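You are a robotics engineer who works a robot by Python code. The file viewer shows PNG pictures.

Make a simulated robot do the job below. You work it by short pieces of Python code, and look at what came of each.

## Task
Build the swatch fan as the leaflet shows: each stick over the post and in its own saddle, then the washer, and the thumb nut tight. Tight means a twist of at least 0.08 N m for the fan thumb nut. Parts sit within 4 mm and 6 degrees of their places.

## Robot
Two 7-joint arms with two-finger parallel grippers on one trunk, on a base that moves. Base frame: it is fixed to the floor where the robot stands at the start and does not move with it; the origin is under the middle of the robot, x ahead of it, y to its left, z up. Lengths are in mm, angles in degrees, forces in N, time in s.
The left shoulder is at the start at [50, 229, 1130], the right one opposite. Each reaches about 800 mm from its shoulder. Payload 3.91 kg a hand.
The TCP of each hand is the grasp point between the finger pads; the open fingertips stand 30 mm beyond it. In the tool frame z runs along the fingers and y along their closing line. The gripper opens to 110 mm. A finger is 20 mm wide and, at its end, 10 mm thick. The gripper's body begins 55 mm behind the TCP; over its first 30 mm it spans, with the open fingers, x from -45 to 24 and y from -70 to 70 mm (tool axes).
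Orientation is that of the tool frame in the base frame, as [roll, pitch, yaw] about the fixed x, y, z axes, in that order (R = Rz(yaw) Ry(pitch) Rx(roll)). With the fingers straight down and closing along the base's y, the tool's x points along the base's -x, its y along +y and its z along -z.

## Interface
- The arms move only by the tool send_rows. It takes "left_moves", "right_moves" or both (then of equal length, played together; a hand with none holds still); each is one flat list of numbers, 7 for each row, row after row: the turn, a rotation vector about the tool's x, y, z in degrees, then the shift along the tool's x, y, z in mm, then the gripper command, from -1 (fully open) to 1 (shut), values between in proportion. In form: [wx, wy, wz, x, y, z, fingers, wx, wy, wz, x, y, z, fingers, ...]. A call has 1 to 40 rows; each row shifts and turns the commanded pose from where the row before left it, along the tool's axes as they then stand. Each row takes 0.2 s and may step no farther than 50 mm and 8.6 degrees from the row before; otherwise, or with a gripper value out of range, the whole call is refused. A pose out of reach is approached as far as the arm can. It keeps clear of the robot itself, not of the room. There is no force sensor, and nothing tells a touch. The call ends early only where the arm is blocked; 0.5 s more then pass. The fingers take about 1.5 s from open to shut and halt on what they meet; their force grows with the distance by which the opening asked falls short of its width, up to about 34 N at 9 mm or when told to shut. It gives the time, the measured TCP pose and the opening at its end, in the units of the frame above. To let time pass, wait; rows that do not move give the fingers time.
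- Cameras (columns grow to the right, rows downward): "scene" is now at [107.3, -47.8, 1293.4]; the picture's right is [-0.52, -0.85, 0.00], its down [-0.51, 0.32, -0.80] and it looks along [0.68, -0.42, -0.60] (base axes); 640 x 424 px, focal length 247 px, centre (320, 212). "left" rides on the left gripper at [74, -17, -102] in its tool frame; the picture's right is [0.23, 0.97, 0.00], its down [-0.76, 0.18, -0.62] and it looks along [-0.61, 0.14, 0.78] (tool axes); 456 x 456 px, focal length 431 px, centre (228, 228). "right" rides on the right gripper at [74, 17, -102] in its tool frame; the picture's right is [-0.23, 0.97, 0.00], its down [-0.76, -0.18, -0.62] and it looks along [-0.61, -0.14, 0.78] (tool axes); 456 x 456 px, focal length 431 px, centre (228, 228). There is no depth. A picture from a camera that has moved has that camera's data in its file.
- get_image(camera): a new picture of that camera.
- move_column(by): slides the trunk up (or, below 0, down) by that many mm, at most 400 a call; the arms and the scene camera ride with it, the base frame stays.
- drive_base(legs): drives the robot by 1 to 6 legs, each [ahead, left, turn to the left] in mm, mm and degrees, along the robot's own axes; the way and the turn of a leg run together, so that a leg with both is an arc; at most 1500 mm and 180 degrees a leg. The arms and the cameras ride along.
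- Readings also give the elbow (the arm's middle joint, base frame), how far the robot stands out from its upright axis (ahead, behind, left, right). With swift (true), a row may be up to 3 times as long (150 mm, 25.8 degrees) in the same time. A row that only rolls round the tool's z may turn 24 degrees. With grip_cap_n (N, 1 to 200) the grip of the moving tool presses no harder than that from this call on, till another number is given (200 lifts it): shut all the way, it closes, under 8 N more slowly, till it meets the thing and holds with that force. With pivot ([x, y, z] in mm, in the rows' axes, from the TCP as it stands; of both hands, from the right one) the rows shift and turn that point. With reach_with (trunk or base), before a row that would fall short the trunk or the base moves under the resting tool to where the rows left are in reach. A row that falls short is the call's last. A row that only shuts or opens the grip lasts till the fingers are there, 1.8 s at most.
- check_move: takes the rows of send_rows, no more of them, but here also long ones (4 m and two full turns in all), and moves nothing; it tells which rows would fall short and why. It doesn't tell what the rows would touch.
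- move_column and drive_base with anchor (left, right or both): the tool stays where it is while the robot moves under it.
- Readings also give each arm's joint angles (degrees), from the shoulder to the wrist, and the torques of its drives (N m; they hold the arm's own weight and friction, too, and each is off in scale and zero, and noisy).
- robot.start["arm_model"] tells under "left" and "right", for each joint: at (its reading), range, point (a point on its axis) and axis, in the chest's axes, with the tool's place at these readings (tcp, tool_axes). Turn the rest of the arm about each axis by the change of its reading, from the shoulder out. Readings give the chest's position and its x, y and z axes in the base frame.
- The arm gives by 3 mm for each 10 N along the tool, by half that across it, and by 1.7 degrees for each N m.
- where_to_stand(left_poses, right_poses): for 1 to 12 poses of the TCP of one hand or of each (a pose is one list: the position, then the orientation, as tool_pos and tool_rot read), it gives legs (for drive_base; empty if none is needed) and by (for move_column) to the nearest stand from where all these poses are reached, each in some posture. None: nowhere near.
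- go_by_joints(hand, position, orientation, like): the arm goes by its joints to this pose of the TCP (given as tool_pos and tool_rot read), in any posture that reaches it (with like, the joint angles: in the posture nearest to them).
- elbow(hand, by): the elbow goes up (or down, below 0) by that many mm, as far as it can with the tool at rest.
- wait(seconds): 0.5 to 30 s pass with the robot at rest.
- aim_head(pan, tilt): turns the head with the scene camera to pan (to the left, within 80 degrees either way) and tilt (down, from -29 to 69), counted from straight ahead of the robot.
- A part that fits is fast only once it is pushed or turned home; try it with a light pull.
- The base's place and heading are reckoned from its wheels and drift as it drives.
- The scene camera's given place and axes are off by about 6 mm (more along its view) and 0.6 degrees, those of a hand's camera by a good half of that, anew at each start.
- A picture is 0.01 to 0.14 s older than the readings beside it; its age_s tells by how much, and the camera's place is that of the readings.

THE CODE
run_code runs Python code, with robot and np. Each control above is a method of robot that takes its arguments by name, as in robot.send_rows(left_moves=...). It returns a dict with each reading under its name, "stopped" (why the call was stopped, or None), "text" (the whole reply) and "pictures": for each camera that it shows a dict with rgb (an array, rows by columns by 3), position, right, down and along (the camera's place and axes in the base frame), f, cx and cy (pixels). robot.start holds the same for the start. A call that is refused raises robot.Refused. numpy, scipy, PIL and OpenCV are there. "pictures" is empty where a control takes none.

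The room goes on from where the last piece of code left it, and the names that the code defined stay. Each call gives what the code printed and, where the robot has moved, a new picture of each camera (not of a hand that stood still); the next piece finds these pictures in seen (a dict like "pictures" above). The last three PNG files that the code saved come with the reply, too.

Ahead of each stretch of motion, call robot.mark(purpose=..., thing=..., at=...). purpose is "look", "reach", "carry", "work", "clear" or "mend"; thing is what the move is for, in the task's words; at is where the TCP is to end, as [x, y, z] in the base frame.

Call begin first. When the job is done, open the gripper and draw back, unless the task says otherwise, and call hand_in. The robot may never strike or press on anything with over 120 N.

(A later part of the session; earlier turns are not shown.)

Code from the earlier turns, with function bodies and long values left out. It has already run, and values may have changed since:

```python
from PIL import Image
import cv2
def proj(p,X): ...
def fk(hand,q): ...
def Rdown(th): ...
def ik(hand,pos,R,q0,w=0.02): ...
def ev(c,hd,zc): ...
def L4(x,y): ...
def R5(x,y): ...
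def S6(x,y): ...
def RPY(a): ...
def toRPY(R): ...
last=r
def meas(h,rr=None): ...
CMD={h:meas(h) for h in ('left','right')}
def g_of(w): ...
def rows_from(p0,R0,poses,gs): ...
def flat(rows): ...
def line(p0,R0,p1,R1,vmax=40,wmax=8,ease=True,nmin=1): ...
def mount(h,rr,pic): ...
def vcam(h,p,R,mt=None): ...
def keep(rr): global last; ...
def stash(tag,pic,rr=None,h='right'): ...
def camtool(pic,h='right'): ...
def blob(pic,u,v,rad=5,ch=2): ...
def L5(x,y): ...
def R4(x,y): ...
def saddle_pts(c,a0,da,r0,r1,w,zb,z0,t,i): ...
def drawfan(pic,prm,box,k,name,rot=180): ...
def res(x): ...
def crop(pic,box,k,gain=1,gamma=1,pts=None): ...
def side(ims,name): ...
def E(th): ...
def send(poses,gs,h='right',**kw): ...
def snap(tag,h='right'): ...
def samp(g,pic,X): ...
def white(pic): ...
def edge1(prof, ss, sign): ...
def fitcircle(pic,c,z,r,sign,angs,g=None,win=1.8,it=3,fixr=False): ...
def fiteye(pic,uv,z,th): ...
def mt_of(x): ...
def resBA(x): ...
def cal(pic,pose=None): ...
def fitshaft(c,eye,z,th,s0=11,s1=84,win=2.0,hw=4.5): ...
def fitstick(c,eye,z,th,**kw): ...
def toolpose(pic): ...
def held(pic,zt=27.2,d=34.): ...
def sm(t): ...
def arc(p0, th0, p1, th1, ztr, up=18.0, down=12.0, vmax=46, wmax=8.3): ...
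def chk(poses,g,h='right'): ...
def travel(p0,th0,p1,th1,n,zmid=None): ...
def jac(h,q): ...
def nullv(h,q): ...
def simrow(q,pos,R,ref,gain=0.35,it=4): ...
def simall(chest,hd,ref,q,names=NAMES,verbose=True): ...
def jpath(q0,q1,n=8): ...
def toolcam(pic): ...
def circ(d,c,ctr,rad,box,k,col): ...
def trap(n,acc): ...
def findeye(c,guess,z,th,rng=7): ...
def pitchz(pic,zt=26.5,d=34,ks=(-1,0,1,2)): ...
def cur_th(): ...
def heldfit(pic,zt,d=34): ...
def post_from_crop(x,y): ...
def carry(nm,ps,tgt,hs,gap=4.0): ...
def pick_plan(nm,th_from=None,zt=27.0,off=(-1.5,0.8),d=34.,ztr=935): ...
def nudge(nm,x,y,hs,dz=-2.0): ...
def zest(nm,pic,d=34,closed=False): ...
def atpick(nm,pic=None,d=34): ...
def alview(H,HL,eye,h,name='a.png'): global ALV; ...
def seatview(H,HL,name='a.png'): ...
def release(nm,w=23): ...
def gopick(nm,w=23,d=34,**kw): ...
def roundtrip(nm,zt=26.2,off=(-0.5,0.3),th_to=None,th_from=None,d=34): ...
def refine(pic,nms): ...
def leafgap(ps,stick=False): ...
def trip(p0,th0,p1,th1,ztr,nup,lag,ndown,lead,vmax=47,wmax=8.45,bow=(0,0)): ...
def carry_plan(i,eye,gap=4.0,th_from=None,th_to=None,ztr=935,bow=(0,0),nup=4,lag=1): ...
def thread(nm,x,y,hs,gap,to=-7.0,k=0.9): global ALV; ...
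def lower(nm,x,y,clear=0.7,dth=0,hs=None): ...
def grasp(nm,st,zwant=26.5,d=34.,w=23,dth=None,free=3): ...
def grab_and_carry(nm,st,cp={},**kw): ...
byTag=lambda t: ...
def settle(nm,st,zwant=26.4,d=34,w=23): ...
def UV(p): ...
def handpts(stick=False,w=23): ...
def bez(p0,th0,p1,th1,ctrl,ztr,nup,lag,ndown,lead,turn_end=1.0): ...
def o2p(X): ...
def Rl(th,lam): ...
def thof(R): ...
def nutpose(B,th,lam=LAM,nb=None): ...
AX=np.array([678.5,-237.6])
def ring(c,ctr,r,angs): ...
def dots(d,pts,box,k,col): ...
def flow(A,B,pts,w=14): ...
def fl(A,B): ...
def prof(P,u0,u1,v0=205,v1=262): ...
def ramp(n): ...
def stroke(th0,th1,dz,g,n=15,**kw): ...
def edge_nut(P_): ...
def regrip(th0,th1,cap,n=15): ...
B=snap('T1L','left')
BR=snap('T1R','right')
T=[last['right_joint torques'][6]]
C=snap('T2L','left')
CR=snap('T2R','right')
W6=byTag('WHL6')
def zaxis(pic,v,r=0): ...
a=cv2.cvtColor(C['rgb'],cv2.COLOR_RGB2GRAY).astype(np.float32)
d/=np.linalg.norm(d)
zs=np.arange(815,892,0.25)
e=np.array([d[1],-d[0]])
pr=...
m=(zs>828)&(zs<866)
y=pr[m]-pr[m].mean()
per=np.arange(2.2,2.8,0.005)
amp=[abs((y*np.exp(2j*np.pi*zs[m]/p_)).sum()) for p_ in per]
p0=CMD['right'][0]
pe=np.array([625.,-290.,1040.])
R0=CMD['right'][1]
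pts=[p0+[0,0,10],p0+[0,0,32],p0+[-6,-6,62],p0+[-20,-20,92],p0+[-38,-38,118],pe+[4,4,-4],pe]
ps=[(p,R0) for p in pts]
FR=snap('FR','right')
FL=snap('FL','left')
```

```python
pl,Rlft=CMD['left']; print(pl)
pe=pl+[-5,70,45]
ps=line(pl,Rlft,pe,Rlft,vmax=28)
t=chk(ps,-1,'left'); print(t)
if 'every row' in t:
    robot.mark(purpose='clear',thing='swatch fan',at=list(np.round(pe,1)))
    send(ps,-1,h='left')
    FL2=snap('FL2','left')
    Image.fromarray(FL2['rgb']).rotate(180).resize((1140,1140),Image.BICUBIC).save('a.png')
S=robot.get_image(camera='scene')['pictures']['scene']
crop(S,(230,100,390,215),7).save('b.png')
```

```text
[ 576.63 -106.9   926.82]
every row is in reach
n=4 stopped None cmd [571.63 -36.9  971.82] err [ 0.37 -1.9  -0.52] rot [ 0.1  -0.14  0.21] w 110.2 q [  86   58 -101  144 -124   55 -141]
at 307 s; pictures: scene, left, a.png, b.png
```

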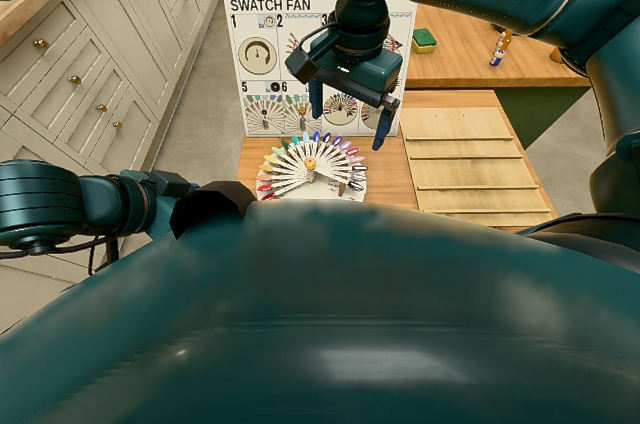

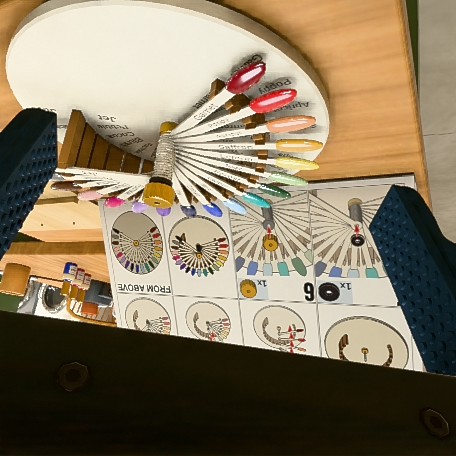

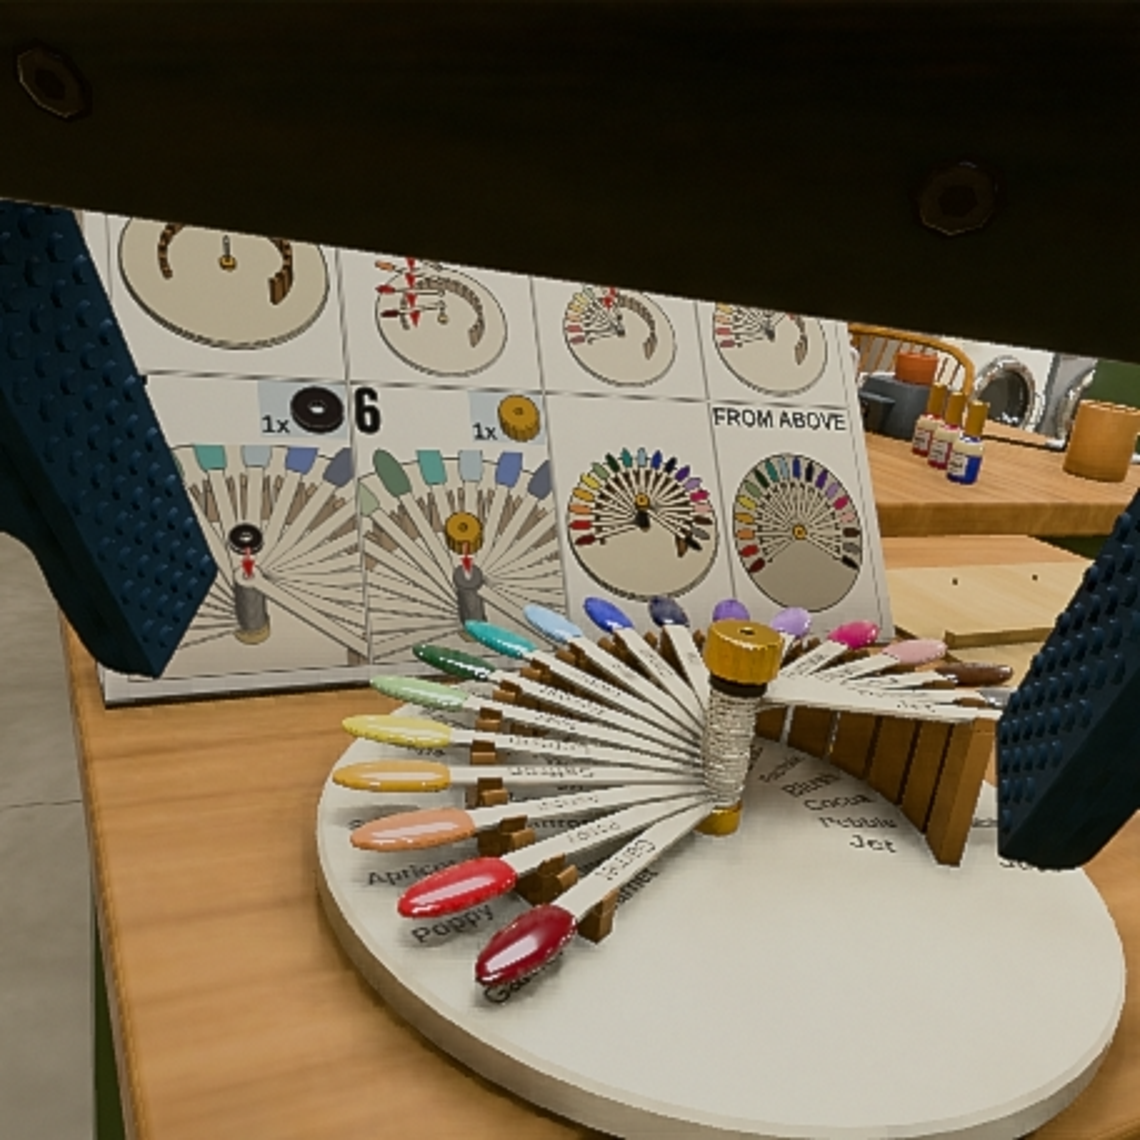

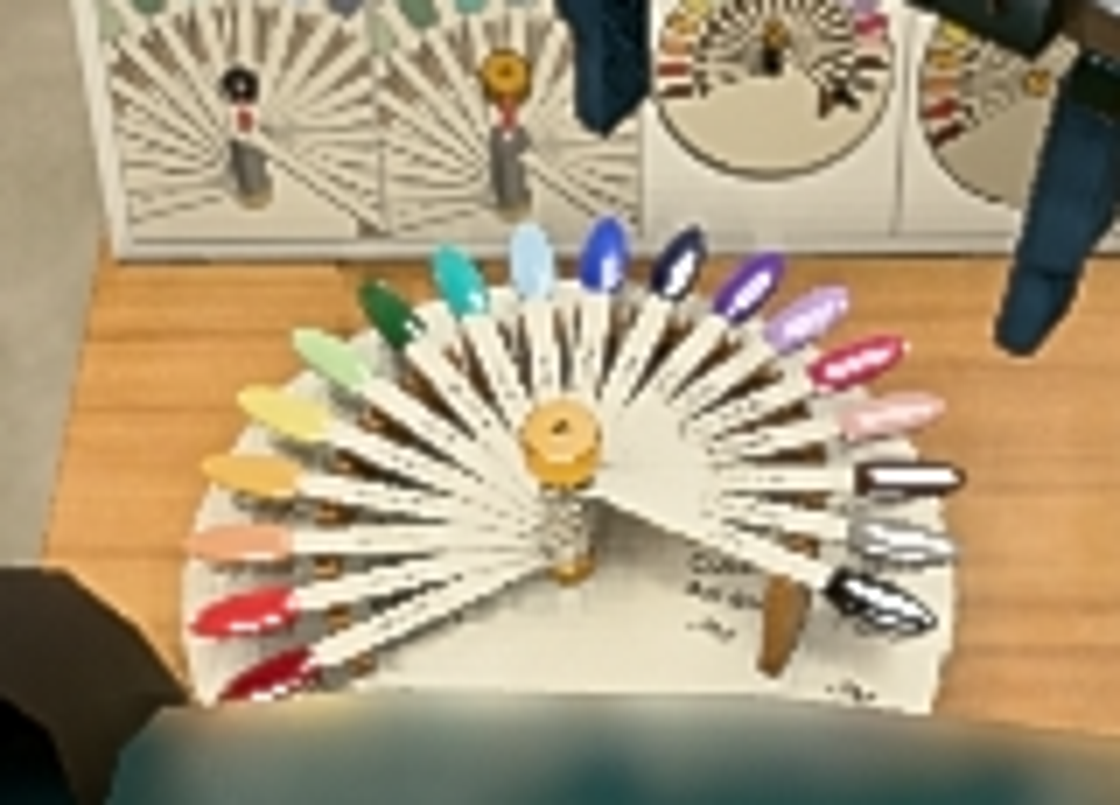

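Request:
hand_in()

```text
Handed in.
```

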